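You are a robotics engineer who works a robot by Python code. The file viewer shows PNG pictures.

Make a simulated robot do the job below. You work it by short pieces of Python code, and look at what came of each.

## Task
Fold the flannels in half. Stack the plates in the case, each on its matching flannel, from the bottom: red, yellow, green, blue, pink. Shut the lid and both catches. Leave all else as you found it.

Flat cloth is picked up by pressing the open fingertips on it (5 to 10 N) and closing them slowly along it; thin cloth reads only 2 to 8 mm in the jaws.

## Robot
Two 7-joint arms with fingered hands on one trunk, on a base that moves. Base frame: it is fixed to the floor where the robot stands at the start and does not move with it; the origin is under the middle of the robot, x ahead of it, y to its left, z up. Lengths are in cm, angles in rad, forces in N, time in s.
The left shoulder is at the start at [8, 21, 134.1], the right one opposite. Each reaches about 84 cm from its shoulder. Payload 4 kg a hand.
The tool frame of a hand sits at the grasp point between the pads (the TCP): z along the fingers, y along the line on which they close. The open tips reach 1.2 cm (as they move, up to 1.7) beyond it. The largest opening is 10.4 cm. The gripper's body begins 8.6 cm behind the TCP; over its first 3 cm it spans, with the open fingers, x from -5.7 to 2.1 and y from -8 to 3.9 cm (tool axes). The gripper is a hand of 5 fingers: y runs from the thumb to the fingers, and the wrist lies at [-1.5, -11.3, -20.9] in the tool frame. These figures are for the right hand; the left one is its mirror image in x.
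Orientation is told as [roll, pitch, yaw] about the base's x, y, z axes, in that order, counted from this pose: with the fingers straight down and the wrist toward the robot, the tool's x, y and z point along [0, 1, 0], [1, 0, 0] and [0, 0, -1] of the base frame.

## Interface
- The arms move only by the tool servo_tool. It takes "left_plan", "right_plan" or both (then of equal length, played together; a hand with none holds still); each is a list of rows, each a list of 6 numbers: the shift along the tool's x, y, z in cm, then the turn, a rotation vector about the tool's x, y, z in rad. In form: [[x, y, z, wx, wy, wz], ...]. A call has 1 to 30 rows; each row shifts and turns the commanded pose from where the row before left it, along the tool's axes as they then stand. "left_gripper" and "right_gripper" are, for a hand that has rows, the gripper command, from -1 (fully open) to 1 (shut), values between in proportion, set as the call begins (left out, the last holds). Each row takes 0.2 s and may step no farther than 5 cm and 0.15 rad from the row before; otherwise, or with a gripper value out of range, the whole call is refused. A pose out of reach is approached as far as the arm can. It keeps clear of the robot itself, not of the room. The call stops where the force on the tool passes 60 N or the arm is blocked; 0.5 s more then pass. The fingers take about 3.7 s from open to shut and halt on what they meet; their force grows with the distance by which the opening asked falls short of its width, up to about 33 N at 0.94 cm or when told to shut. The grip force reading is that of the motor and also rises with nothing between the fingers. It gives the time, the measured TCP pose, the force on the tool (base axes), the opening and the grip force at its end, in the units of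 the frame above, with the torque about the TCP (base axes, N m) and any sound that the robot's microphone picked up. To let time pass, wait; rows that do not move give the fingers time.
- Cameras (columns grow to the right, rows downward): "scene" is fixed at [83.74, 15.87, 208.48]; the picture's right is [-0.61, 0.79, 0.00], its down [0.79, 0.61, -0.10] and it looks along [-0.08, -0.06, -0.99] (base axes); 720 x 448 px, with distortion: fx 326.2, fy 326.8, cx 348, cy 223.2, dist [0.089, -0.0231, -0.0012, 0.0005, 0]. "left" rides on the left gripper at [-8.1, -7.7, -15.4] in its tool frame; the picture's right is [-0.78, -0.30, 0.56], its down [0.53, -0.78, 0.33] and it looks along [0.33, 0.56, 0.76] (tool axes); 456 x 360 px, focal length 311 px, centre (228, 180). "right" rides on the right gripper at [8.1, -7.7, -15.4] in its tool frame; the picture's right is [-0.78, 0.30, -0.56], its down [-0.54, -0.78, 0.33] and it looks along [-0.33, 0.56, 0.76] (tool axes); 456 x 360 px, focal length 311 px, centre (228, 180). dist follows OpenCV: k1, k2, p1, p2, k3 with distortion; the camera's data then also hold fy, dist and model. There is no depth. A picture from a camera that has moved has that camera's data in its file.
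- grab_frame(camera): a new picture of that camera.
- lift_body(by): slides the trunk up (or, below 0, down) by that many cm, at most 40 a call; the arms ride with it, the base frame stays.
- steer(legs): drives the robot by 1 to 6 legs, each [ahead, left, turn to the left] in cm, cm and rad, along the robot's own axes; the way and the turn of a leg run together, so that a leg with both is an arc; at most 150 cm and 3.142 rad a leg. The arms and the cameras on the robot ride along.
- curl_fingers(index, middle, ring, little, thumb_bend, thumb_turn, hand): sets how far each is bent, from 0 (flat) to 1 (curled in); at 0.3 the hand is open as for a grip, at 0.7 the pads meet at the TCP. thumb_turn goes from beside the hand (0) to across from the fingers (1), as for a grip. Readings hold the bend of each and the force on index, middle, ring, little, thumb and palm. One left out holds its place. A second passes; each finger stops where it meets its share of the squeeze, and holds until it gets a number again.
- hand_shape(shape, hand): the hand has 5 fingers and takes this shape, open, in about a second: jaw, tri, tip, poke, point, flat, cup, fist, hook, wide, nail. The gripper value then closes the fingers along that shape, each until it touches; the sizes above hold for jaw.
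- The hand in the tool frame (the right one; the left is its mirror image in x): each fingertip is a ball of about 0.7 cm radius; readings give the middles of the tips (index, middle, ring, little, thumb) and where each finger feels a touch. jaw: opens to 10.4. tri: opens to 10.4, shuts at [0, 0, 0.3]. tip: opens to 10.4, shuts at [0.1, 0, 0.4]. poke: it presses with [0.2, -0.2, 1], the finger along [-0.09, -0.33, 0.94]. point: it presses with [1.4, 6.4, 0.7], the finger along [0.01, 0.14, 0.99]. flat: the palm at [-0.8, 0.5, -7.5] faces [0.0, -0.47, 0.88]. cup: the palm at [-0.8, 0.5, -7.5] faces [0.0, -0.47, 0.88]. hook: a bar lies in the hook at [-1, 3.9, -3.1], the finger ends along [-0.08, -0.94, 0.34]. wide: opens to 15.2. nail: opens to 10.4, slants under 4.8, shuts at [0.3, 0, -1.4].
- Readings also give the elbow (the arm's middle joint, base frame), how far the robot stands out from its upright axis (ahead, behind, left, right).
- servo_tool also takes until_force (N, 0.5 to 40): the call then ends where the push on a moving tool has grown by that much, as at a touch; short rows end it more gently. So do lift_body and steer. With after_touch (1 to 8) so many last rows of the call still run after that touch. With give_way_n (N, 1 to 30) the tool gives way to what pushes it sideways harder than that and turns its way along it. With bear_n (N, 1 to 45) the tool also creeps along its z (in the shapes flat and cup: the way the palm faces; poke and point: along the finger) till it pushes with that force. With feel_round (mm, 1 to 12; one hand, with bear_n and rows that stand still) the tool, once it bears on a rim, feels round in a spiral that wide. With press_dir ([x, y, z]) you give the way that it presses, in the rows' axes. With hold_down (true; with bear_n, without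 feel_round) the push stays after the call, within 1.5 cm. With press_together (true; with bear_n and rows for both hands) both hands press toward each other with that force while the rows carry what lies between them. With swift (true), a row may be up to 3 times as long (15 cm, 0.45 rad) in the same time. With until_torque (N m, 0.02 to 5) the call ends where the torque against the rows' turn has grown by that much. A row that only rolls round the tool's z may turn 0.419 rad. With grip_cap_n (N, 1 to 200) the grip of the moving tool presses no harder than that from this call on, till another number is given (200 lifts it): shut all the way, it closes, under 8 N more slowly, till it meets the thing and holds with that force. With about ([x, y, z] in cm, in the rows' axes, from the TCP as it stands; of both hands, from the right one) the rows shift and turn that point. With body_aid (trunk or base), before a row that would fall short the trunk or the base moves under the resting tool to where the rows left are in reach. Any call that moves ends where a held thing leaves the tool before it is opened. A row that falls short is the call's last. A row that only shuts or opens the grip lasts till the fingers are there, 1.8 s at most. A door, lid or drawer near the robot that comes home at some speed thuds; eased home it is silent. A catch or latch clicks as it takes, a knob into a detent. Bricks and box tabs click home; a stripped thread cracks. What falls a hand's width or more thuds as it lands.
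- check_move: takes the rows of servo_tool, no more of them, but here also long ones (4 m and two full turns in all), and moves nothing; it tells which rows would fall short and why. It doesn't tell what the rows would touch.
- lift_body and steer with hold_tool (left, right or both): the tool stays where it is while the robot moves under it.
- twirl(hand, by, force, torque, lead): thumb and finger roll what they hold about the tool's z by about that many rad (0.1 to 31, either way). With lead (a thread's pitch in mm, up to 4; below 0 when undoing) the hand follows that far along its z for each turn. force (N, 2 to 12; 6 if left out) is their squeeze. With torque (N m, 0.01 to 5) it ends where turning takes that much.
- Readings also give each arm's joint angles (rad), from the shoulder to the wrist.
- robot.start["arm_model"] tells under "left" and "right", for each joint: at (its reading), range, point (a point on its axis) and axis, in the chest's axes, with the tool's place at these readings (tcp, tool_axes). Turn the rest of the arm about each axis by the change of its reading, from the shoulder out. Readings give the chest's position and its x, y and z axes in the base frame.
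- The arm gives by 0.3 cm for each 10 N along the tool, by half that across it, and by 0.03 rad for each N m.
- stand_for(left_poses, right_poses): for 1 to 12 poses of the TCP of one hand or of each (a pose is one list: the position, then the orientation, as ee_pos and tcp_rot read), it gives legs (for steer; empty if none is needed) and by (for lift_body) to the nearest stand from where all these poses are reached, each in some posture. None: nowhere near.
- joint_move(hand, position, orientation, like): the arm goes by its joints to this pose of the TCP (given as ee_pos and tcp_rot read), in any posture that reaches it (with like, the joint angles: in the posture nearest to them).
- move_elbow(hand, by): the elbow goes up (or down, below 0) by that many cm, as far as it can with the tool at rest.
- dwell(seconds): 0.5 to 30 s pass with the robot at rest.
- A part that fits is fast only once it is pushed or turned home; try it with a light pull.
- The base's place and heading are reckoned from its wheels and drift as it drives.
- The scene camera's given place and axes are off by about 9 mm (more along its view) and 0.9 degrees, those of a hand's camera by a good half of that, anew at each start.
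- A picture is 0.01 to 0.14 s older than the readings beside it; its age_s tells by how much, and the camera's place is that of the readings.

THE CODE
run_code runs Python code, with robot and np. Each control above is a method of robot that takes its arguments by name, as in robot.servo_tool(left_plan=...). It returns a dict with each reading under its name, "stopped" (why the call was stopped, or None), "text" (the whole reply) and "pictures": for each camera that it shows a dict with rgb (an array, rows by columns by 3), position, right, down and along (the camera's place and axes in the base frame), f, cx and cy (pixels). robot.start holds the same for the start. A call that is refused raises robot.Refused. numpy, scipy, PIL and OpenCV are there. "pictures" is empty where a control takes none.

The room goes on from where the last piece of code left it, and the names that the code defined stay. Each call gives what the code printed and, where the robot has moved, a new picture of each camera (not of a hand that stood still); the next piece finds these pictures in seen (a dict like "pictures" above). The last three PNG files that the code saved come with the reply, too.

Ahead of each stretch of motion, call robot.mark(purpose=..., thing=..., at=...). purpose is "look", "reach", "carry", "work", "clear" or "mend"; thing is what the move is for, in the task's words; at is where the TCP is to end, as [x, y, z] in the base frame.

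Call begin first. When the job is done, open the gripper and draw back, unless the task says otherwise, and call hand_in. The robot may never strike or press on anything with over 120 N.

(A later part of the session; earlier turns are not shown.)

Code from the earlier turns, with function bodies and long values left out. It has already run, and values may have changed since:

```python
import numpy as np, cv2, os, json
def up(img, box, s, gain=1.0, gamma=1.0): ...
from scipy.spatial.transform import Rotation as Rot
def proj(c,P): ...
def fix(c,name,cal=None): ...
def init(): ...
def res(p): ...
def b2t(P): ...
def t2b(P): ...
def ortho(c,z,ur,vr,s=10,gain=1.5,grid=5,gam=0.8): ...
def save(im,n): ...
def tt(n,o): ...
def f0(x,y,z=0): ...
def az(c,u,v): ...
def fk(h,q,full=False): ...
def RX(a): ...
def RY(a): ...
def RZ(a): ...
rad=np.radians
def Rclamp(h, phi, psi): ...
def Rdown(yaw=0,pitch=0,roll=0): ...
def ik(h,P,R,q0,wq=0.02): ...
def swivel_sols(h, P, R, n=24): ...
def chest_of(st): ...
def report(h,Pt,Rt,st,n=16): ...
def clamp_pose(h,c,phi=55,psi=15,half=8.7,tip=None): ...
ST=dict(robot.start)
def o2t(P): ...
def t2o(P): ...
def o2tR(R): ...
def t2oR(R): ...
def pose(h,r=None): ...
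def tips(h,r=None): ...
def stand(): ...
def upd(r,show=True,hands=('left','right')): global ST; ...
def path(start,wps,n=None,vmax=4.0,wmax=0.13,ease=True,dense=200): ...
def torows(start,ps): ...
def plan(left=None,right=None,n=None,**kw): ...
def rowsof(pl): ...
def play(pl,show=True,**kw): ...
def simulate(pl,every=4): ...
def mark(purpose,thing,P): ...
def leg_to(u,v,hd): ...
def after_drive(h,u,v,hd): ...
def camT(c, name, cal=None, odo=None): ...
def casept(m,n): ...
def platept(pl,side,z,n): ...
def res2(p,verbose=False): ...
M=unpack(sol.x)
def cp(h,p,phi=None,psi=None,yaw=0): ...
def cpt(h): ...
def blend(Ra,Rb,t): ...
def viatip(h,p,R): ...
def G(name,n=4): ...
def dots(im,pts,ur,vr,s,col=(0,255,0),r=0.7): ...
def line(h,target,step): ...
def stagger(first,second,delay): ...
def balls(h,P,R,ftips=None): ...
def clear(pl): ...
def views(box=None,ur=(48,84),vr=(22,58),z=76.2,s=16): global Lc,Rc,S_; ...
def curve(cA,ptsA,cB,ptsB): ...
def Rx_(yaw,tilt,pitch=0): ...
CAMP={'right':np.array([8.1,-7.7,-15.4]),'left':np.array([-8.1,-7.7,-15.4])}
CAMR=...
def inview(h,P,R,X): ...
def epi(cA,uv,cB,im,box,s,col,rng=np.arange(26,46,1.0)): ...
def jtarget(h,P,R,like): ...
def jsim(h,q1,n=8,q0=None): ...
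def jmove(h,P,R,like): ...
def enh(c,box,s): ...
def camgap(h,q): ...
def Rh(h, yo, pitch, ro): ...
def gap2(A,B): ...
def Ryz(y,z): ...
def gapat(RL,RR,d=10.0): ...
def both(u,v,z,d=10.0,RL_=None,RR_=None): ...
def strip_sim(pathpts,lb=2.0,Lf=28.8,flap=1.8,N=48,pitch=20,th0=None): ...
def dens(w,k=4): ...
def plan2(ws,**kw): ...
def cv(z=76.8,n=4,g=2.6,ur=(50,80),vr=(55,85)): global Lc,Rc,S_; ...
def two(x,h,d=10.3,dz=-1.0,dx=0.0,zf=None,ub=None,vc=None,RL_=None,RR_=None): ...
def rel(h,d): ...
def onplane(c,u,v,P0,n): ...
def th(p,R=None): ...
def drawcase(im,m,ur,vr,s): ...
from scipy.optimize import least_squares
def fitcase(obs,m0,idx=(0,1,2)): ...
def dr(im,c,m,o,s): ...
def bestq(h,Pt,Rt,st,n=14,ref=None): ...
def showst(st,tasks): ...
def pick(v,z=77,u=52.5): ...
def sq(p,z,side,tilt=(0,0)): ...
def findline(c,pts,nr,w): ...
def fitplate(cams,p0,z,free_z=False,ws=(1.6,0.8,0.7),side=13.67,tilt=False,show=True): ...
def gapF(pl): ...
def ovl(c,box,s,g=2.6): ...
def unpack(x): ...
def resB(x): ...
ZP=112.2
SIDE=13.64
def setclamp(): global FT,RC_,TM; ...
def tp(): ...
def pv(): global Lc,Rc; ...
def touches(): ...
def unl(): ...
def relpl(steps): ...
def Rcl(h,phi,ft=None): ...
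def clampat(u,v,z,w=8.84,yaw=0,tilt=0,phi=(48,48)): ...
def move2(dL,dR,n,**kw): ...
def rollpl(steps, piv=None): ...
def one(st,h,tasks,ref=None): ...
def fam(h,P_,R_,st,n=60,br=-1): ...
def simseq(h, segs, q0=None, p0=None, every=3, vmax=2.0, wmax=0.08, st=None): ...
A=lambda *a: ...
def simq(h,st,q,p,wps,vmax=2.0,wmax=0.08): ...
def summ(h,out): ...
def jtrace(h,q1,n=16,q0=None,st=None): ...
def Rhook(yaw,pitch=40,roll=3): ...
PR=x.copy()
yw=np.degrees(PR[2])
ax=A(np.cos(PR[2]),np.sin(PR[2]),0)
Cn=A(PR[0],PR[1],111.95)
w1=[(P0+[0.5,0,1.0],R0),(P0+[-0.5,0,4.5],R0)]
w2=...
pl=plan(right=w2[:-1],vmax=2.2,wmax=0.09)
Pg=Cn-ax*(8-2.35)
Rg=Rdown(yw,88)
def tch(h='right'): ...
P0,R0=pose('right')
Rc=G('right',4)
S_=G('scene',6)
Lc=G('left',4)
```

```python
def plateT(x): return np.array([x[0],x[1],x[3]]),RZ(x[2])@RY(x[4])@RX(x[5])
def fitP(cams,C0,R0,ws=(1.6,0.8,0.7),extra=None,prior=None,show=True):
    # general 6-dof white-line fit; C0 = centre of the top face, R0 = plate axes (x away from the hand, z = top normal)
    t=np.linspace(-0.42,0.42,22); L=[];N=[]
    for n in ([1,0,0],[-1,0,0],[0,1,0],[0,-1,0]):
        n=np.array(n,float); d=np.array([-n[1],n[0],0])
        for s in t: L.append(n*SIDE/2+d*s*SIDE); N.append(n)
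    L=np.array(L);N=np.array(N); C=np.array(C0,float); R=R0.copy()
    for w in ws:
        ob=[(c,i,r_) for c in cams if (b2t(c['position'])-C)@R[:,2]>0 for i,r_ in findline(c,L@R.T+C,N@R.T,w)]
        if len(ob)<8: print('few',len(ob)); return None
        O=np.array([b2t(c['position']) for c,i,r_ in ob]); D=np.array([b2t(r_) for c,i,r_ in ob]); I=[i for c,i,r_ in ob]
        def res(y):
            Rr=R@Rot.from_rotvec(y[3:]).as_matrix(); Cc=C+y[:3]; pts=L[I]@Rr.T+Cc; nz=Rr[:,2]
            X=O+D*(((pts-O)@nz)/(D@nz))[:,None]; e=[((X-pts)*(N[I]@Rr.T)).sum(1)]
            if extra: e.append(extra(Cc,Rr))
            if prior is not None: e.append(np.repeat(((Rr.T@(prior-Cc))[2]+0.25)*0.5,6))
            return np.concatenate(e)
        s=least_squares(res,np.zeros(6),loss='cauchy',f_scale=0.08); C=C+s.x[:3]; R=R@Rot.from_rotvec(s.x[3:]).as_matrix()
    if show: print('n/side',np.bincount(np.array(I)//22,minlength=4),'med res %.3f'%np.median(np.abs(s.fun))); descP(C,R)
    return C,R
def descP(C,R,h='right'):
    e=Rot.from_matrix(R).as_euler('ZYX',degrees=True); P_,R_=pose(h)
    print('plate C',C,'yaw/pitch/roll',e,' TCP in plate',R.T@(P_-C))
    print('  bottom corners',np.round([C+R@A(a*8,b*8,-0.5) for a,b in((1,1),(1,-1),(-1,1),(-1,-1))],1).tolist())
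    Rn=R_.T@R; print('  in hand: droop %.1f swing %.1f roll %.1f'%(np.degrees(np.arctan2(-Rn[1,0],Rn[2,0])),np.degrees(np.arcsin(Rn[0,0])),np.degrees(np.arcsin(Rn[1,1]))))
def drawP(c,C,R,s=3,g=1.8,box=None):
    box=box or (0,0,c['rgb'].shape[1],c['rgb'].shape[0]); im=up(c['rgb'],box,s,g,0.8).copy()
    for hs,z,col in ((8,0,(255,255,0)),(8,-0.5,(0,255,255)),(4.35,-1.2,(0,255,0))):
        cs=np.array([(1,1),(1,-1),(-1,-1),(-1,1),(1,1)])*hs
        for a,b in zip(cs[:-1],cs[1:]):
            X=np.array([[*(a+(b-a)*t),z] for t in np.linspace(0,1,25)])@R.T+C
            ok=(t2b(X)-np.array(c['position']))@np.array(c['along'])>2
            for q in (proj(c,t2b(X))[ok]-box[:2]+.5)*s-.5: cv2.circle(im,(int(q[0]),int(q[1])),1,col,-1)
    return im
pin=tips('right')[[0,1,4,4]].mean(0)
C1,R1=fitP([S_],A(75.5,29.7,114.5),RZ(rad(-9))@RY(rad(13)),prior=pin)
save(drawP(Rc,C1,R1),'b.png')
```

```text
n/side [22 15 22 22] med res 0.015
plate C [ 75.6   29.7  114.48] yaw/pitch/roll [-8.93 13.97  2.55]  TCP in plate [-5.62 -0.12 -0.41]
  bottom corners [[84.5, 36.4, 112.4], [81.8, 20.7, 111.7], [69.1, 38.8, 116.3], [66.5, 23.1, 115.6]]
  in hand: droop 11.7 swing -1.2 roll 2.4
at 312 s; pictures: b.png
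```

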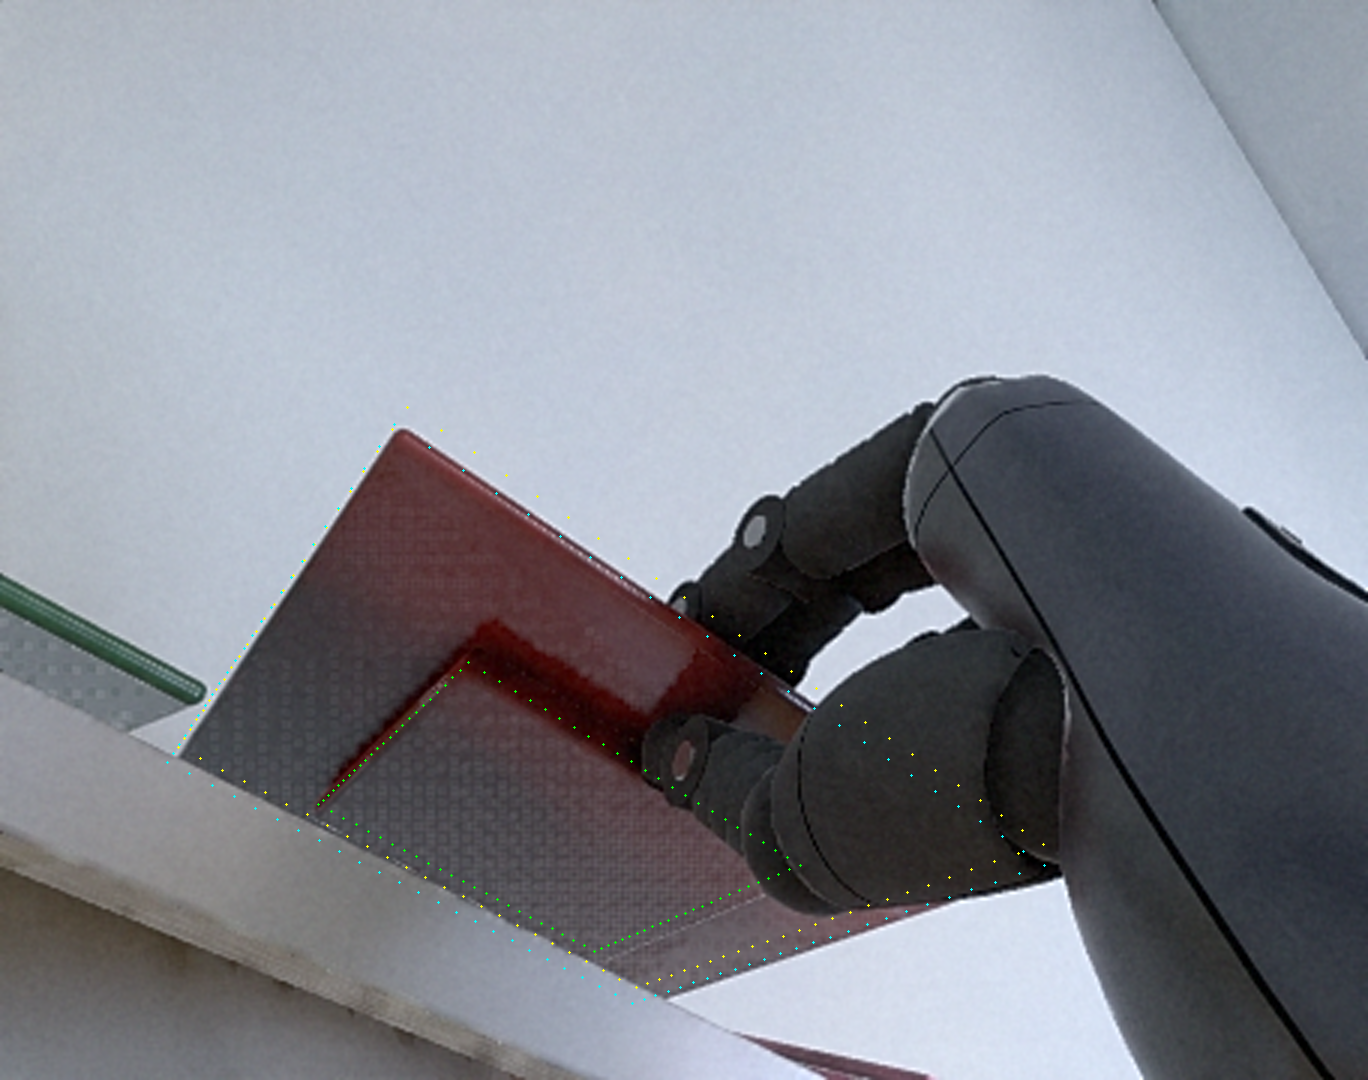

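```python
def inhand(C,R,h='right'):
    P_,R_=pose(h); return R_.T@(C-P_),R_.T@R
def plate_at(P_,R_,IH): return P_+R_@IH[0],R_@IH[1]
IH=inhand(C1,R1)
r=play(plan(right=[(A(70.3,30.4,118.5),Rdown(-7,85)),(A(70.5,30.8,122),Rdown(-5,73)),(A(70,33,124.5),Rdown(2,60))],vmax=1.5,wmax=0.06))
print(ST['right_fingertips'],ST['right_finger_force']); print(tch())
Rc=G('right',4); S_=G('scene',6)
pin=tips('right')[[0,1,4,4]].mean(0)
C1,R1=fitP([S_],*plate_at(*pose('right'),IH),prior=pin)
save(drawP(Rc,C1,R1),'b.png'); save(drawP(S_,C1,R1,6,1.6,(240,140,420,300)),'a.png')
```

```text
t 314.8 stopped None stand [ 16.81  39.08   8.35 112.93]
  | right joints allow a turn about the tool's z of: [2.443, -1.92]
  | stops so far: 2, the hardest at 64 N
  right tcp [ 69.94  33.02 124.55] F [ 2.03 -1.51 -3.1 ] gap 0.0 ff [16.5, 15.0, 0.1, 0.1, 44.7, 0.1] el [ 55.46  10.94 104.5 ] q [ 0.39  1.33 -0.79  2.17 -0.06 -1.71  0.75]
[[0.89, 0.75, 0.35], [-0.93, 0.73, 0.47], [-2.51, -0.41, -6.54], [-3.72, -0.57, -7.12], [-0.01, -0.64, 0.12]] 33.0
[[70.29, 33.94, 124.72], [70.47, 32.11, 124.59], None, None, [70.29, 33.13, 123.97]]
n/side [22 13 22 22] med res 0.016
plate C [ 74.41  33.21 121.16] yaw/pitch/roll [ 0.62 41.06  1.1 ]  TCP in plate [-5.6  -0.15 -0.38]
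  bottom corners [[80.1, 41.3, 115.6], [80.1, 25.3, 115.4], [68.1, 41.2, 126.2], [68.0, 25.2, 125.9]]
  in hand: droop 11.3 swing -0.9 roll 2.0
at 315 s; pictures: scene, right, b.png, a.png
```

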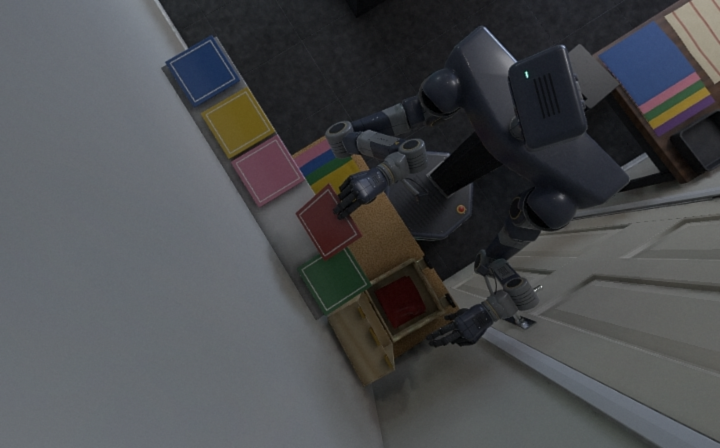

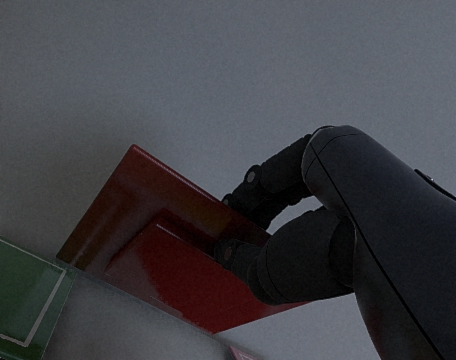

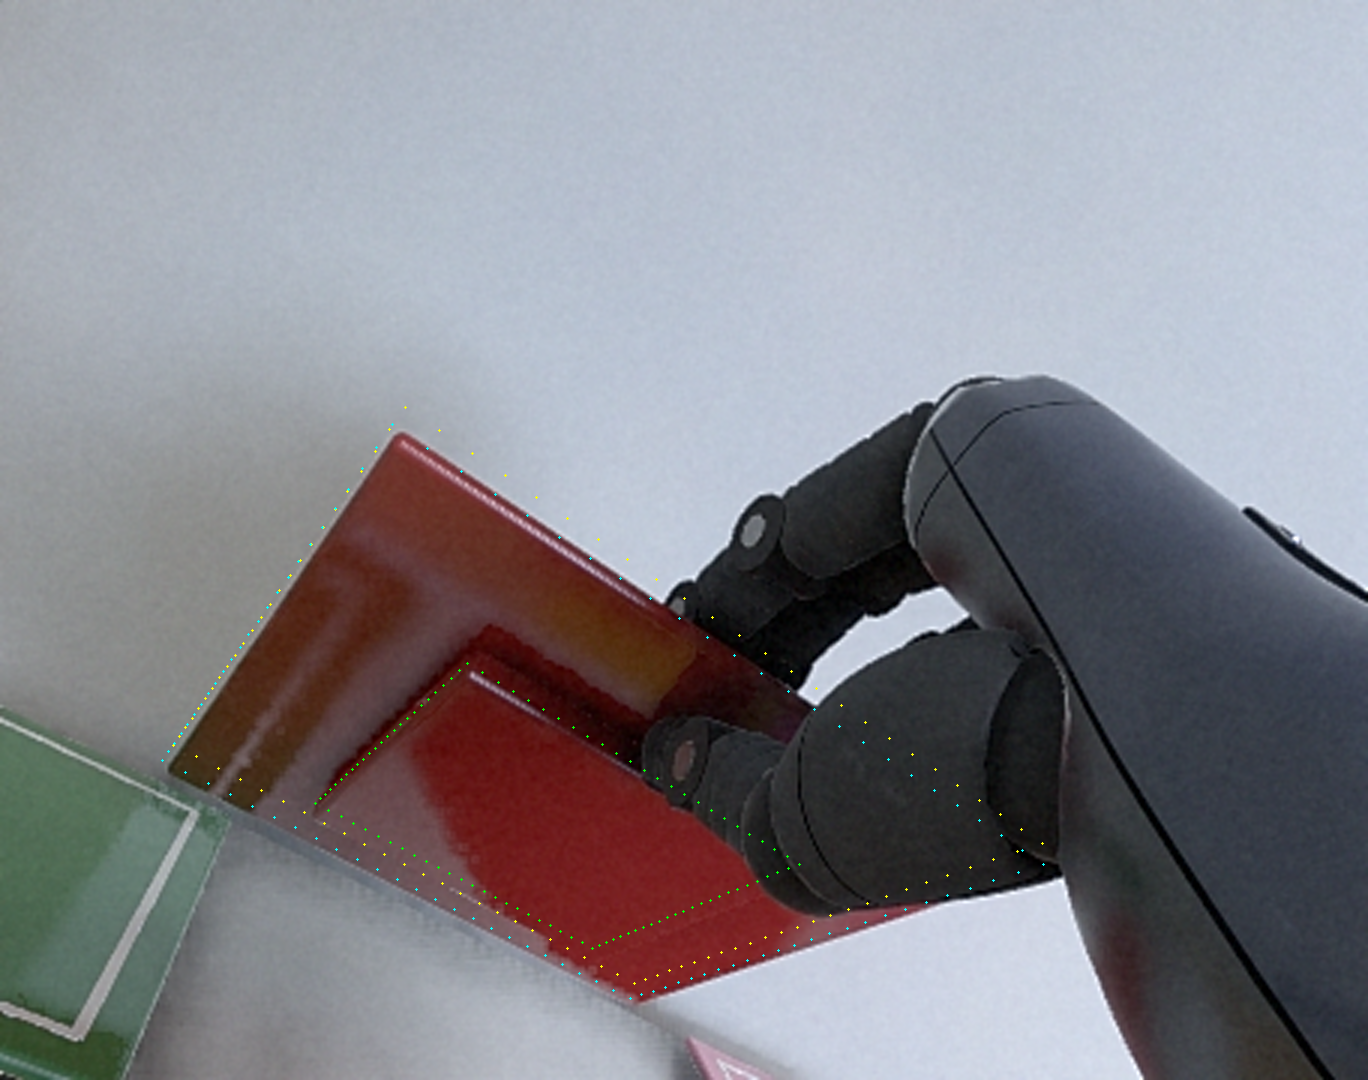

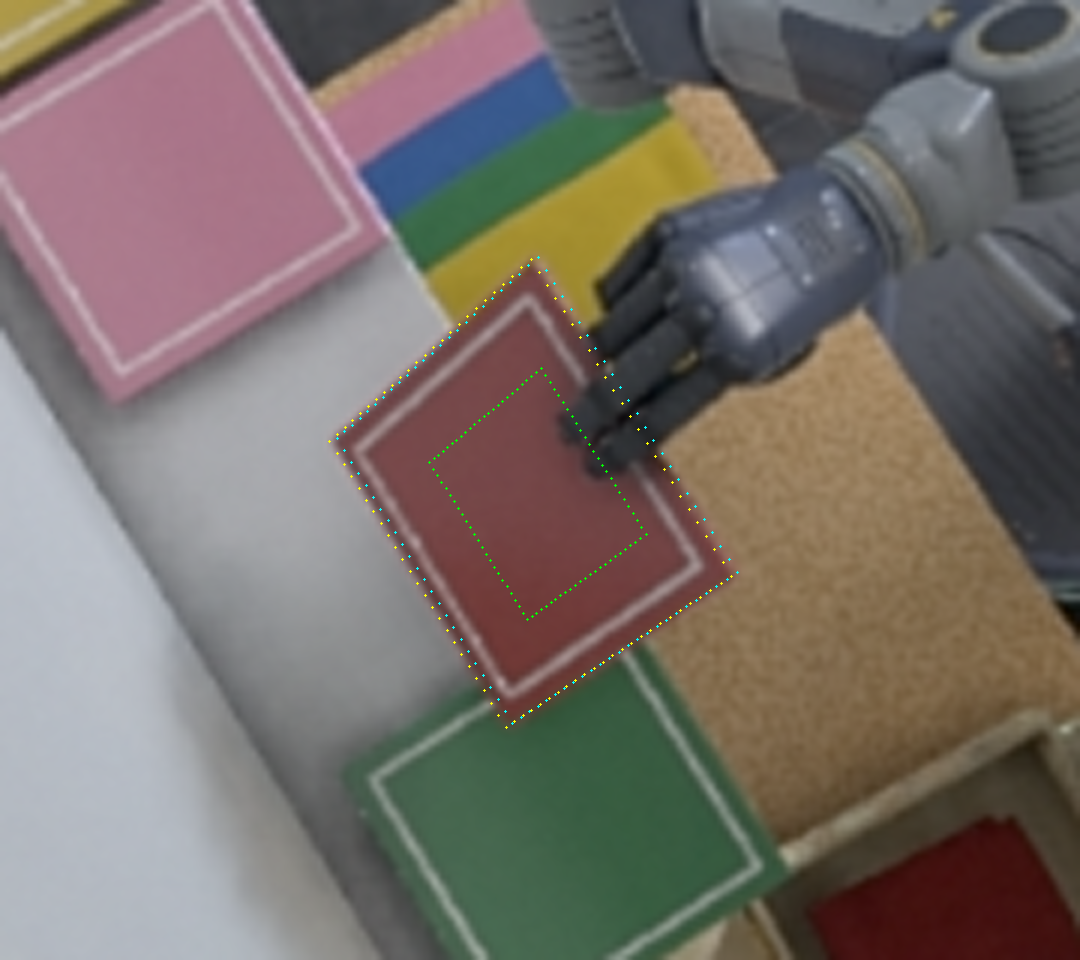

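```python
print(CAMP['right'],CAMR['right'])
def toolx(px_,py_,xp,h='right'):
    u=(px_+.5)/3-.5; v=(py_+.5)/3-.5
    d=CAMR[h]@A((u-228)/311,(v-180)/311,1); return CAMP[h]+d*(xp-CAMP[h][0])/d[0]
def tool2px(X,h='right'):
    c=(np.array(X,float)-CAMP[h])@CAMR[h]; return (A(228+311*c[0]/c[2],180+311*c[1]/c[2])+.5)*3-.5
for nm,tip,cap,mcp in (('-0.15',(-0.02,-3.81,0.27),(634,932),(795,922)),('0.3',(-0.03,-2.62,0.32),(650,877),(800,893)),('shut',(0,-0.64,0.12),(683,762),(812,828))):
    print(nm,'tip px',tool2px(tip),[toolx(*cap,xp) for xp in (0.7,0.9,1.1)],'mcp',[toolx(*mcp,xp) for xp in (0,0.3)])
# index finger joints
for nm,tip,c1,c2 in (('-0.15',(0.82,3.64,0.44),(718,507),(790,447)),('0.3',(0.93,2.44,0.37),(703,540),(776,470)),('shut',(0.85,0.75,0.35),(680,608),(756,528))):
    print(nm,'tip px',tool2px(tip),toolx(*c1,1.6),toolx(*c2,1.7))
print(M['case'])
save(ortho(S_,77.3,(46,92),(50,90),22,2.2),'a.png'); save(ortho(S_,81.4,(46,92),(50,90),22,2.2),'b.png')
```

```text
[  8.1  -7.7 -15.4] [[-0.78 -0.54 -0.33]
 [ 0.3  -0.78  0.56]
 [-0.56  0.33  0.76]]
-0.15 tip px [614.08 903.9 ] [array([ 0.7 , -4.58, -2.02]), array([ 0.9 , -4.66, -2.38]), array([ 1.1 , -4.75, -2.74])] mcp [array([ 0.  , -4.21, -4.95]), array([ 0.3 , -4.34, -5.34])]
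0.3 tip px [634.93 840.81] [array([ 0.7 , -3.7 , -1.95]), array([ 0.9 , -3.81, -2.32]), array([ 1.1 , -3.91, -2.68])] mcp [array([ 0.  , -3.81, -4.91]), array([ 0.3 , -3.95, -5.3 ])]
shut tip px [672.08 743.02] [array([ 0.7 , -1.62, -1.79]), array([ 0.9 , -1.79, -2.15]), array([ 1.1 , -1.95, -2.52])] mcp [array([ 0.  , -2.85, -4.84]), array([ 0.3 , -3.03, -5.23])]
-0.15 tip px [694.42 555.05] [ 1.6   3.82 -1.39] [ 1.7   4.14 -3.71]
0.3 tip px [675.84 595.35] [ 1.6   2.99 -1.27] [ 1.7   3.67 -3.47]
shut tip px [654.22 664.21] [ 1.6   1.26 -1.37] [ 1.7   2.25 -3.45]
[65.1  69.3  -0.04 11.55 11.53  0.96 81.4  76.81  1.69 10.83  0.41]
at 315 s; pictures: a.png, b.png
```

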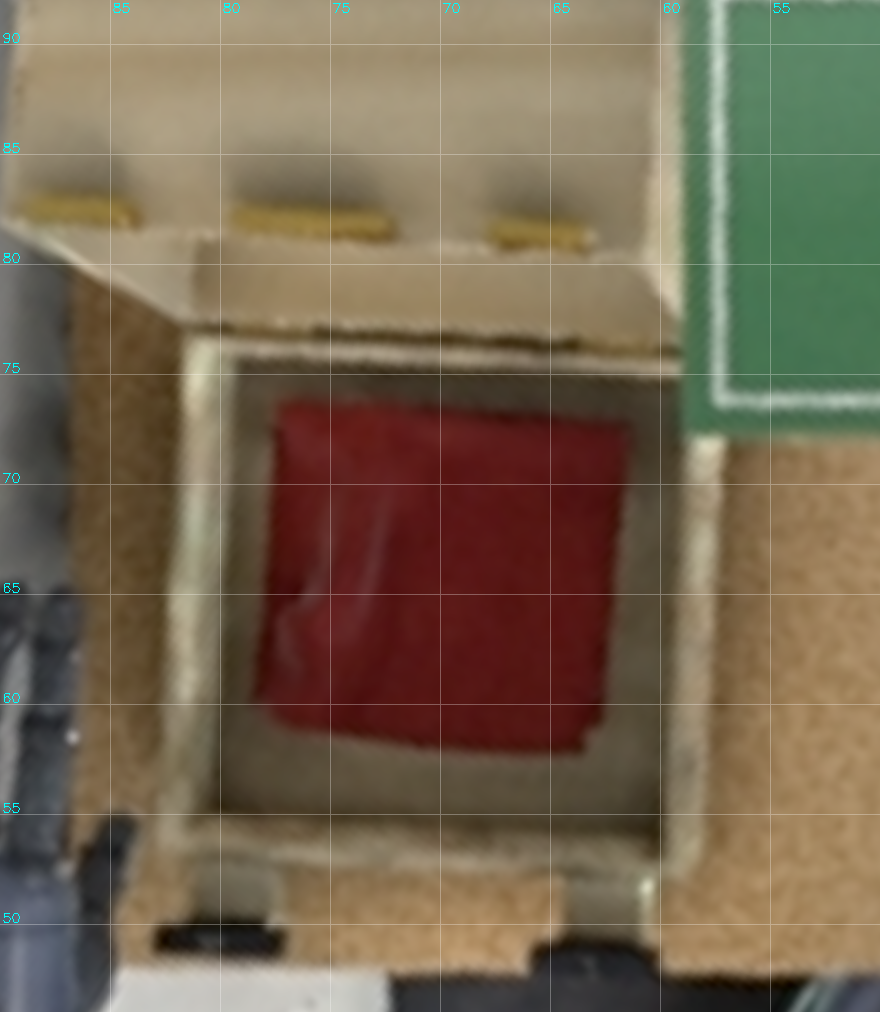

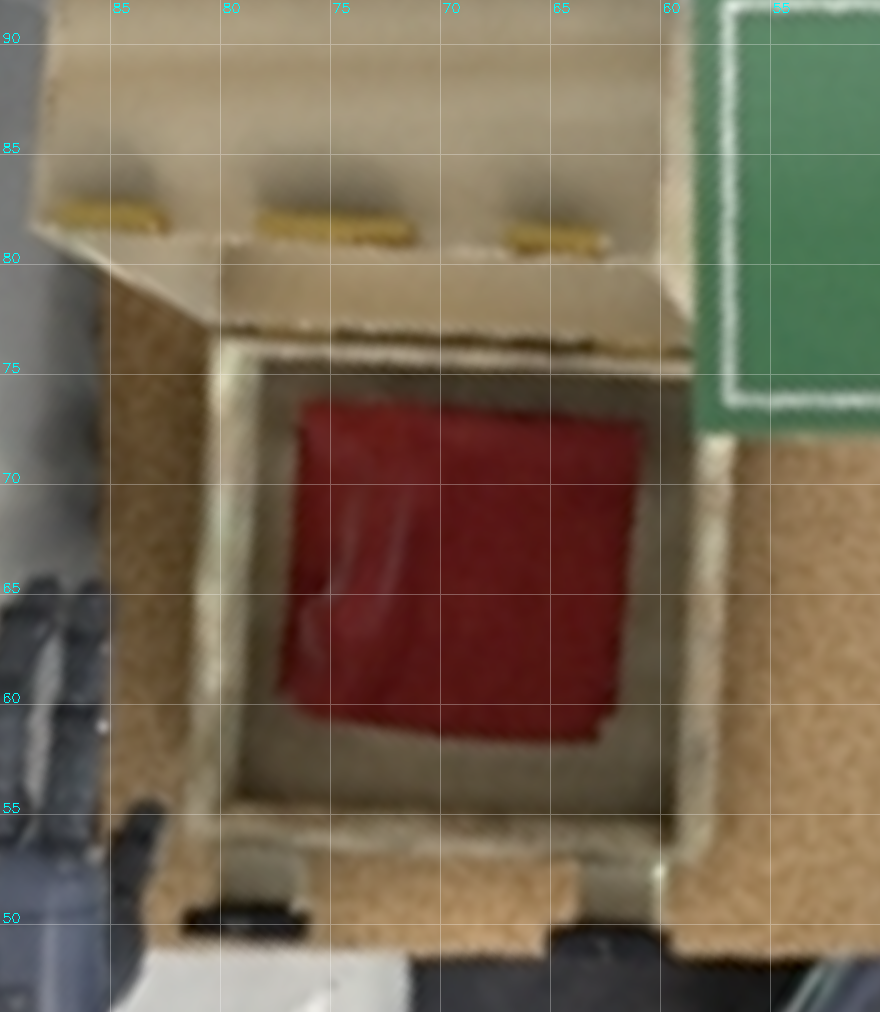

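```python
IH=inhand(C1-R1[:,2]*0.1,R1)
def boxd(X,lo,hi): 
    d=np.maximum(np.array(lo)-X,X-np.array(hi)); return np.linalg.norm(np.maximum(d,0),axis=-1)+np.minimum(d.max(-1),0)
def obst(plates):
    B={'shelf':((72.4,-34,109.05),(91.6,54.2,111)),'wall':((91.6,-200,0),(200,200,300)),'side':((-100,88.9,0),(200,200,300)),'table':((47.8,-3.9,72),(90.6,86.9,76.1)),
       'lidlo':((76.6,57,81.4),(91,81,90)),'lidmid':((77.6,57,90),(91,81,98)),'lidhi':((78.6,57,98),(91,81,107)),
       'cR':((53.3,57.5,76),(76.5,58.9,81.4)),'cL':((53.7,79.7,76),(77,81.2,81.4)),'cF':((53.2,58,76),(54.7,81,81.4)),'cB':((75.4,57.5,76),(77,80.5,81.4)),'k1':((49,58.5,76),(53.5,64.5,85.2)),'k2':((49.5,75.5,76),(54,81,85.2))}
    for n,(u,v) in plates.items(): B[n]=((u-8.2,v-8.2,111),(u+8.2,v+8.2,112.25))
    return B
PO=np.array([(a,b,z) for z in (0,-0.5) for a in np.linspace(-8,8,9) for b in np.linspace(-8,8,9)]+[(a,b,-1.2) for a in (-4.35,4.35) for b in (-4.35,4.35)])
def armballs(h,q,st):
    c,C=chest_of(st); pts=fk(h,q,True)[2]@C.T+c; o=[]
    for a,b,r in ((pts[1],pts[3],5.0),(pts[3],pts[5],4.3)):
        for t in np.linspace(0,1,7): o.append((a+(b-a)*t,r))
    return o
def chk(h,ps,plates,IH=None,every=3,st=None,q0=None,other=True,skip=()):
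    st=stand() if st is None else np.array(st,float); c,C=chest_of(st); q=np.array(ST[h+'_joint angles']) if q0 is None else q0; B=obst(plates); oh='left' if h=='right' else 'right'
    OB=balls(oh,*pose(oh))+armballs(oh,np.array(ST[oh+'_joint angles']),stand()) if other else []
    for i,(P_,R_) in enumerate(ps):
        q2,e=ik(h,C.T@(P_-c),C.T@R_,q); dq=np.abs(q2-q).max(); q=q2
        hb=balls(h,P_,R_)+armballs(h,q,st); X=np.array([b[0] for b in hb]); rr=np.array([b[1] for b in hb])
        dh=sorted([((boxd(X,*b)-rr).min(),n,int((boxd(X,*b)-rr).argmin())) for n,b in B.items() if n not in skip]+[((np.linalg.norm(X-a,axis=1)-rr-r).min(),'other',0) for a,r in OB])[0]; s=''
        dm=dh[0]
        if IH is not None:
            Cp,Rp=plate_at(P_,R_,IH); Y=PO@Rp.T+Cp
            dp=sorted([(boxd(Y,*b).min(),n) for n,b in B.items()]+[(np.linalg.norm(Y-a,axis=1).min()-r,'other') for a,r in OB])[0]; s='plate %.1f %s'%dp; dm=min(dm,dp[0])
        if i%every==0 or i==len(ps)-1 or dm<1.0 or e>0.01 or dq>0.3: print('%2d'%i,np.round(P_,1),'q',np.round(q,1),'dq%.2f'%dq,'ERR%.2f'%e if e>0.01 else '','hand %.1f %s#%d'%dh,s)
    return q
ONSH={'green':(80.72,46.61),'pink':(80.8,9.37),'yellow':(80.62,-7.8),'blue':(81.33,-26.49)}
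def land(Cxy,yaw,zs,th,IH,up_=0.0):
    # hand pose that puts the plate's far lower edge on the surface zs at tilt th; Cxy = final centre, yaw = direction away from the hand
    Rp=RZ(rad(yaw))@RY(rad(th)); E=A(Cxy[0],Cxy[1],zs+up_)+RZ(rad(yaw))@A(8,0,0); Cp=E-Rp@A(8,0,-0.5)
    R_=Rp@IH[1].T; return Cp-R_@IH[0],R_
TG=(65.6,70.3); YW=87
wc=[(A(66,42,123),Rdown(25,50)),(A(61.5,52,115.5),Rdown(62,47)),(A(63.5,60,103),Rdown(85,52)),land(TG,YW,77.3,42,IH,6.5),land(TG,YW,77.3,38,IH,2.5)]
ps=path(pose('right'),wc,vmax=2.5,wmax=0.08); print(len(ps))
q=chk('right',ps,ONSH,IH)
q=chk('right',[land(TG,YW,77.3,t,IH,u_) for t,u_ in ((37,1),(36,0),(33,-0.3))],ONSH,IH,q0=q,every=1)
```

```text
29
 0 [ 69.7  33.6 124.5] q [ 0.4  1.3 -0.8  2.2 -0.  -1.7  0.7] dq0.03  hand 12.0 green#11 plate 3.1 green
 3 [ 67.6  38.3 123.9] q [ 0.3  1.3 -0.7  2.1  0.2 -1.7  0.7] dq0.07  hand 11.2 green#11 plate 1.6 green
 4 [ 66.9  39.9 123.6] q [ 0.3  1.3 -0.7  2.1  0.3 -1.7  0.7] dq0.07  hand 11.2 green#11 plate 0.9 green
 5 [ 66.3  41.4 123.2] q [ 0.3  1.3 -0.6  2.1  0.3 -1.6  0.7] dq0.07  hand 11.2 green#11 plate 0.2 green
 6 [ 65.6  42.8 122.7] q [ 0.3  1.3 -0.6  2.1  0.4 -1.6  0.7] dq0.06  hand 11.2 green#8 plate -0.4 green
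 7 [ 64.9  44.1 122.2] q [ 0.3  1.3 -0.6  2.1  0.4 -1.5  0.6] dq0.05  hand 11.0 green#8 plate -0.6 green
 8 [ 64.2  45.3 121.5] q [ 0.3  1.3 -0.6  2.1  0.5 -1.5  0.6] dq0.06  hand 10.8 green#8 plate -0.5 shelf
 9 [ 63.5  46.5 120.6] q [ 0.3  1.2 -0.6  2.1  0.6 -1.4  0.5] dq0.06  hand 10.6 green#8 plate -0.9 shelf
10 [ 62.8  47.7 119.7] q [ 0.3  1.2 -0.6  2.1  0.6 -1.4  0.5] dq0.06  hand 10.4 green#8 plate -0.7 shelf
11 [ 62.2  48.9 118.6] q [ 0.3  1.1 -0.6  2.1  0.7 -1.3  0.4] dq0.07  hand 10.2 green#8 plate -0.4 shelf
12 [ 61.8  50.  117.5] q [ 0.3  1.1 -0.6  2.1  0.7 -1.2  0.4] dq0.07  hand 9.9 green#8 plate 0.8 shelf
15 [ 61.7  54.  112.9] q [ 0.3  0.9 -0.7  2.   1.  -1.   0. ] dq0.14  hand 8.7 green#8 plate 2.2 shelf
18 [ 62.8  57.7 106.5] q [ 0.3  0.8 -0.8  1.7  1.3 -0.8 -0.5] dq0.18  hand 5.7 shelf#6 plate 2.3 shelf
21 [ 64.   62.1 100.8] q [ 0.2  0.8 -0.8  1.5  1.6 -0.8 -1. ] dq0.13  hand 4.5 shelf#5 plate 3.9 lidlo
24 [65.4 67.4 95.7] q [-0.1  0.7 -0.6  1.1  1.9 -0.7 -1.4] dq0.16  hand 7.3 lidmid#5 plate 2.7 lidlo
27 [65.6 67.9 89.2] q [-0.2  0.7 -0.5  0.9  2.1 -0.9 -1.8] dq0.10  hand 5.8 cR#4 plate 0.6 cL
28 [65.6 67.7 88.3] q [-0.2  0.7 -0.5  0.9  2.2 -0.9 -1.9] dq0.04  hand 4.9 cR#4 plate 0.7 cL
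 0 [65.6 67.6 86.7] q [-0.2  0.7 -0.4  0.8  2.2 -0.9 -1.9] dq0.08  hand 3.2 cR#4 plate 0.7 cL
 1 [65.6 67.4 85.5] q [-0.2  0.7 -0.4  0.7  2.2 -1.  -2. ] dq0.07  hand 2.0 cR#4 plate 0.7 cL
 2 [65.6 67.  84.6] q [-0.3  0.7 -0.4  0.7  2.3 -1.1 -2.1] dq0.10  hand 0.6 table#2 plate 0.7 cL
at 315 s; pictures: none, as the robot has not moved
```

```python
# side view: s = along the plate's axis (0 at the final centre), z up
GS=[1.35,5.05,7.45,11.9]
TH2={'tip':[(-0.64,0.12),(-2.62,0.32),(-3.81,0.27),(-6,0.2)],'ip':[(-1.7,-1.95),(-3.75,-2.1),(-4.6,-2.2),(-5.9,-2.3)],'mcp':[(-2.9,-4.9),(-3.8,-4.9),(-4.2,-4.95),(-4.9,-5.1)],'fin':[(0.75,0.4),(2.44,0.42),(3.65,0.43),(5.9,0.35)]}
def gpt(n,g): return np.array([np.interp(g,GS,[p[k] for p in TH2[n]]) for k in (0,1)])
def hand2(T,p,g):
    y=A(np.cos(rad(p)),np.sin(rad(p))); z=A(y[1],-y[0]); w=lambda a:T+a[0]*y+a[1]*z
    ch=[(gpt('tip',g),0.68),(gpt('ip',g),0.95),(gpt('mcp',g),1.3),(A(-3.4,-8),2.2),(A(-5.5,-13),3.3),(A(-11.3,-20.9),4.6)]; o=[]
    for (a,ra),(b,rb) in zip(ch[:-1],ch[1:]):
        for t in np.linspace(0,1,12,endpoint=False): o.append((*w(a+(b-a)*t),ra+(rb-ra)*t))
    o.append((*w(ch[-1][0]),ch[-1][1])); return np.array(o),w(gpt('fin',g))
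def plate2(th,zs):
    # origin = far lower edge; returns it and the unit vectors toward the near edge and the top normal
    a=rad(th); e=A(-np.cos(a),np.sin(a)); n=A(np.sin(a),np.cos(a)); t0=np.degrees(np.arctan2(0.7,3.65))
    O=A(8,zs) if th>=t0 else A(8-3.72,zs)-e*3.65+n*0.7
    return O,e,n
def d2(X,th,zs):
    O,e,n=plate2(th,zs); Y=np.stack([(X-O)@e,(X-O)@n],-1); return np.minimum(boxd(Y,(0,0),(16,0.5)),boxd(Y,(3.65,-0.7),(12.35,0)))
def settle(T,p,g,zs,th0):
    H,F=hand2(T,p,g); f=lambda t:(d2(H[:24,:2],t,zs)-H[:24,2]).min(); t=th0
    while f(t)<0 and t<60: t+=0.1
    while t>0 and f(t-0.1)>=0: t-=0.1
    return max(t,0),H,F
def release_plan(zs,wall,keys,th_start):
    out=[]
    for th,p,g,d,dn in keys:   # thumb tip d inside the near edge and dn under the slab
        O,e,n=plate2(th,zs); tip=O+e*(16-d)-n*dn; y=A(np.cos(rad(p)),np.sin(rad(p))); z=A(y[1],-y[0]); a=gpt('tip',g); out.append((tip-a[0]*y-a[1]*z,p,g))
    return out
def show_rel(seq,zs,wall,th0,dg=0):
    th=th0
    for i,(T,p,g) in enumerate(seq):
        g=np.clip(g+dg,1.35,12); th,H,F=settle(T,p,g,zs,th); O,e,n=plate2(th,zs)
        cw=(boxd(H[:,:2],(wall-1.0,70),(wall,81.4))-H[:,2]); print('%2d T'%i,np.round(T,1),'p %.0f g %.1f th %.1f'%(p,g,th),'tip',np.round(H[0,:2],1),'d %.1f'%(16-(H[0,:2]-O)@e),'wall %.1f#%d'%(cw.min(),cw.argmin()),'table %.1f'%((H[:,1]-H[:,2]).min()-76.1),'finger %.1f'%(d2(F[None],th,zs)[0]-0.65))
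keys=[(35,66.5,1.35,2.6,0.55),(34,63,3.0,2.3,0.68),(31,55,5.05,1.7,0.7),(26,45,6.2,1.2,0.8),(20,35,7.3,0.9,0.9),(13,24,8.3,0.55,1.0),(7,14,8.3,0.1,0.9),(3,10,8.3,-0.3,0.5),(2,9,8.3,-0.75,0.1),(6,8,8.3,-1.0,-0.2)]
seq=release_plan(77.3,58.75-70.3,keys,35); show_rel(seq,77.3,58.75-70.3,36)
```

```text
0 T [-3.1 85.2] p 66 g 1.4 th 35.6 tip [-3.3 84.5] d 2.6 wall 1.4#39 table 2.4 finger -0.4
 1 T [-3.2 85.8] p 63 g 3.0 th 34.1 tip [-3.7 84.4] d 2.3 wall 2.7#39 table 4.6 finger 1.2
 2 T [-3.4 86.4] p 55 g 5.0 th 31.0 tip [-4.6 84.1] d 1.7 wall 3.8#22 table 7.3 finger 3.2
 3 T [-3.6 85.5] p 45 g 6.2 th 25.9 tip [-5.7 83.1] d 1.2 wall 3.4#16 table 6.3 finger 3.9
 4 T [-3.6 84. ] p 35 g 7.3 th 20.8 tip [-6.5 81.6] d 0.9 wall 2.5#13 table 4.8 finger 3.7
 5 T [-3.5 81.8] p 24 g 8.3 th 14.9 tip [-7.3 79.8] d 0.6 wall 1.7#14 table 3.0 finger 2.4
 6 T [-3.9 79.9] p 14 g 8.3 th 9.8 tip [-7.9 78.6] d 0.1 wall 1.4#16 table 1.8 finger 0.6
 7 T [-4.2 79.1] p 10 g 8.3 th 5.4 tip [-8.3 78.2] d -0.3 wall 1.1#17 table 1.4 finger -0.1
 8 T [-4.7 79.3] p 9 g 8.3 th 0.0 tip [-8.8 78.4] d -0.7 wall 0.7#16 table 1.6 finger 0.4
 9 T [-4.8 80.4] p 8 g 8.3 th 0.0 tip [-8.9 79.6] d -0.8 wall 0.8#12 table 2.8 finger 1.4
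at 315 s; pictures: none, as the robot has not moved
```

```python
wc=[(A(63.5,41,125.5),Rdown(30,54)),(A(59.3,51,120.5),Rdown(68,52)),(A(60.5,59,110.5),Rdown(85,52)),(A(63.3,63.5,100.5),Rdown(87,55)),land((65.5,69.3),YW,77.3,42,IH,6.0),land((65.6,69.9),YW,77.3,39,IH,2.5)]
ps=path(pose('right'),wc,vmax=2.5,wmax=0.075); print(len(ps))
q=chk('right',ps,ONSH,IH,every=2)
print(robot.check_move(**rowsof({'right':ps[:30]}))['text'][:100])
```

```text
33
 0 [ 69.5  33.4 124.7] q [ 0.4  1.3 -0.8  2.2 -0.  -1.7  0.7] dq0.04  hand 12.2 green#11 plate 3.4 green
 2 [ 67.6  35.5 125.2] q [ 0.4  1.3 -0.7  2.2  0.1 -1.7  0.7] dq0.08  hand 12.7 shelf#18 plate 3.5 green
 4 [ 65.6  37.9 125.4] q [ 0.3  1.4 -0.6  2.2  0.3 -1.7  0.7] dq0.08  hand 12.3 shelf#18 plate 3.4 green
 6 [ 64.   40.2 125.5] q [ 0.3  1.4 -0.6  2.2  0.4 -1.6  0.6] dq0.07  hand 12.2 shelf#18 plate 3.1 green
 8 [ 62.7  42.4 125.4] q [ 0.3  1.3 -0.5  2.2  0.6 -1.5  0.6] dq0.06  hand 12.5 shelf#18 plate 2.8 green
10 [ 61.4  44.5 124.7] q [ 0.3  1.3 -0.5  2.2  0.7 -1.5  0.5] dq0.06  hand 13.4 shelf#18 plate 2.1 green
12 [ 60.3  46.6 123.5] q [ 0.3  1.2 -0.5  2.1  0.8 -1.3  0.4] dq0.06  hand 14.8 shelf#18 plate 1.1 green
14 [ 59.5  48.9 122. ] q [ 0.3  1.1 -0.5  2.1  0.9 -1.2  0.3] dq0.07  hand 14.5 green#8 plate 1.6 green
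16 [ 59.3  51.4 120.2] q [ 0.3  1.1 -0.5  2.   1.1 -1.1  0.1] dq0.09  hand 13.6 green#8 plate 3.1 green
18 [ 59.6  54.8 116.6] q [ 0.2  1.  -0.6  1.9  1.1 -1.  -0.1] dq0.11  hand 11.7 green#8 plate 4.6 green
20 [ 60.2  57.6 112.7] q [ 0.2  0.9 -0.6  1.8  1.3 -0.9 -0.3] dq0.12  hand 9.3 green#5 plate 4.8 green
22 [ 60.9  60.1 108.5] q [ 0.1  0.8 -0.6  1.7  1.4 -0.9 -0.6] dq0.10  hand 6.7 shelf#2 plate 4.8 green
24 [ 62.2  61.9 104.2] q [ 0.1  0.7 -0.6  1.6  1.5 -0.8 -0.8] dq0.12  hand 5.2 shelf#2 plate 6.7 shelf
26 [63.5 63.8 99.8] q [ 0.   0.7 -0.6  1.4  1.6 -0.8 -1. ] dq0.13  hand 5.6 shelf#5 plate 4.6 lidlo
28 [64.9 66.3 95.8] q [-0.1  0.7 -0.5  1.2  1.8 -0.8 -1.3] dq0.15  hand 7.8 lidmid#5 plate 3.2 lidlo
30 [65.6 67.4 91.2] q [-0.2  0.7 -0.5  1.   2.  -0.9 -1.6] dq0.15  hand 6.7 lidlo#4 plate 1.6 cB
32 [65.6 67.5 88.5] q [-0.2  0.7 -0.4  0.9  2.1 -0.9 -1.8] dq0.05  hand 5.4 cR#4 plate 1.1 cL
every row is in reach
right fingertips at the last pose, as now bent (base frame): [[83.7, 41.5, 94.
at 315 s; pictures: scene
```

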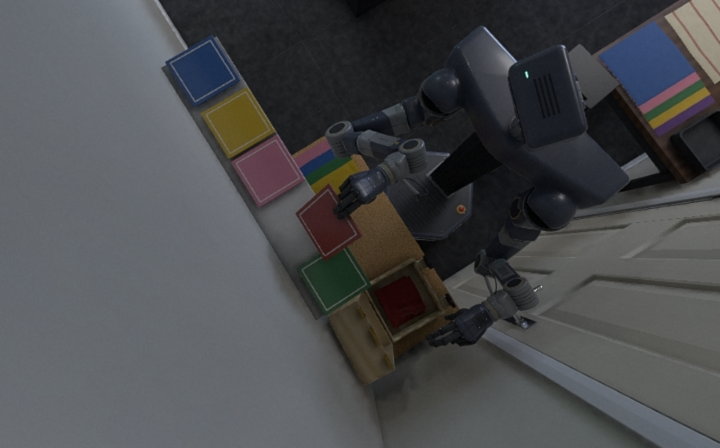

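```python
wc=[(A(63,41,126.2),Rdown(30,55)),(A(58.8,51,121.5),Rdown(68,53)),(A(60.3,59,110.5),Rdown(85,52)),(A(63.3,63.5,100.5),Rdown(87,55)),land((65.5,69.5),YW,77.3,41,IH,5.5)]
ps=path(pose('right'),wc,vmax=2.6,wmax=0.08); print(len(ps))
q=chk('right',ps,ONSH,IH,every=30)
mark('carry','red plate',land(TG,YW,77.3,35,IH)[0])
r=play({'right':ps})
print(ST['right_fingertips'],ST['right_finger_force']); print(tch())
Rc=G('right',4); S_=G('scene',6)
pin=tips('right')[[0,1,4,4]].mean(0)
C1,R1=fitP([S_],*plate_at(*pose('right'),IH),prior=pin)
save(drawP(Rc,C1,R1),'b.png'); save(drawP(S_,C1,R1,7,2.0,(320,220,470,360)),'a.png')
```

```text
30
 0 [ 69.5  33.5 124.8] q [ 0.4  1.3 -0.8  2.2 -0.  -1.7  0.7] dq0.04  hand 12.3 green#11 plate 3.4 green
29 [65.5 67.4 91.9] q [-0.2  0.7 -0.5  1.   2.  -0.9 -1.6] dq0.06  hand 7.0 lidmid#5 plate 2.0 cB
t 321.7 stopped None stand [ 16.81  39.08   8.35 112.98]
  | right joints allow a turn about the tool's z of: [0.524, -1.92]
  | stops so far: 2, the hardest at 64 N
  right tcp [65.57 67.5  91.94] F [ 0.52  2.1  -3.8 ] gap 0.0 ff [15.3, 16.0, 0.0, 0.0, 45.6, 0.1] el [44.15 23.92 88.2 ] q [-0.18  0.66 -0.43  1.05  1.93 -0.85 -1.59]
[[0.98, 0.63, 0.39], [-0.76, 0.69, 0.47], [-2.51, -0.41, -6.54], [-3.72, -0.57, -7.12], [-0.01, -0.64, 0.12]] 32.4
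[[64.55, 67.81, 91.96], [66.45, 68.03, 92.08], None, None, [65.46, 67.75, 91.39]]
n/side [ 0  1 15 10] med res 0.015
plate C [65.62 71.61 89.01] yaw/pitch/roll [86.7  39.59 18.1 ]  TCP in plate [-5.03 -0.3  -0.28]
  bottom corners [[58.3, 79.5, 85.5], [73.3, 75.5, 81.6], [57.6, 67.2, 95.7], [72.6, 63.1, 91.8]]
  in hand: droop 9.9 swing -1.2 roll 20.0
at 322 s; pictures: scene, right, b.png, a.png
```

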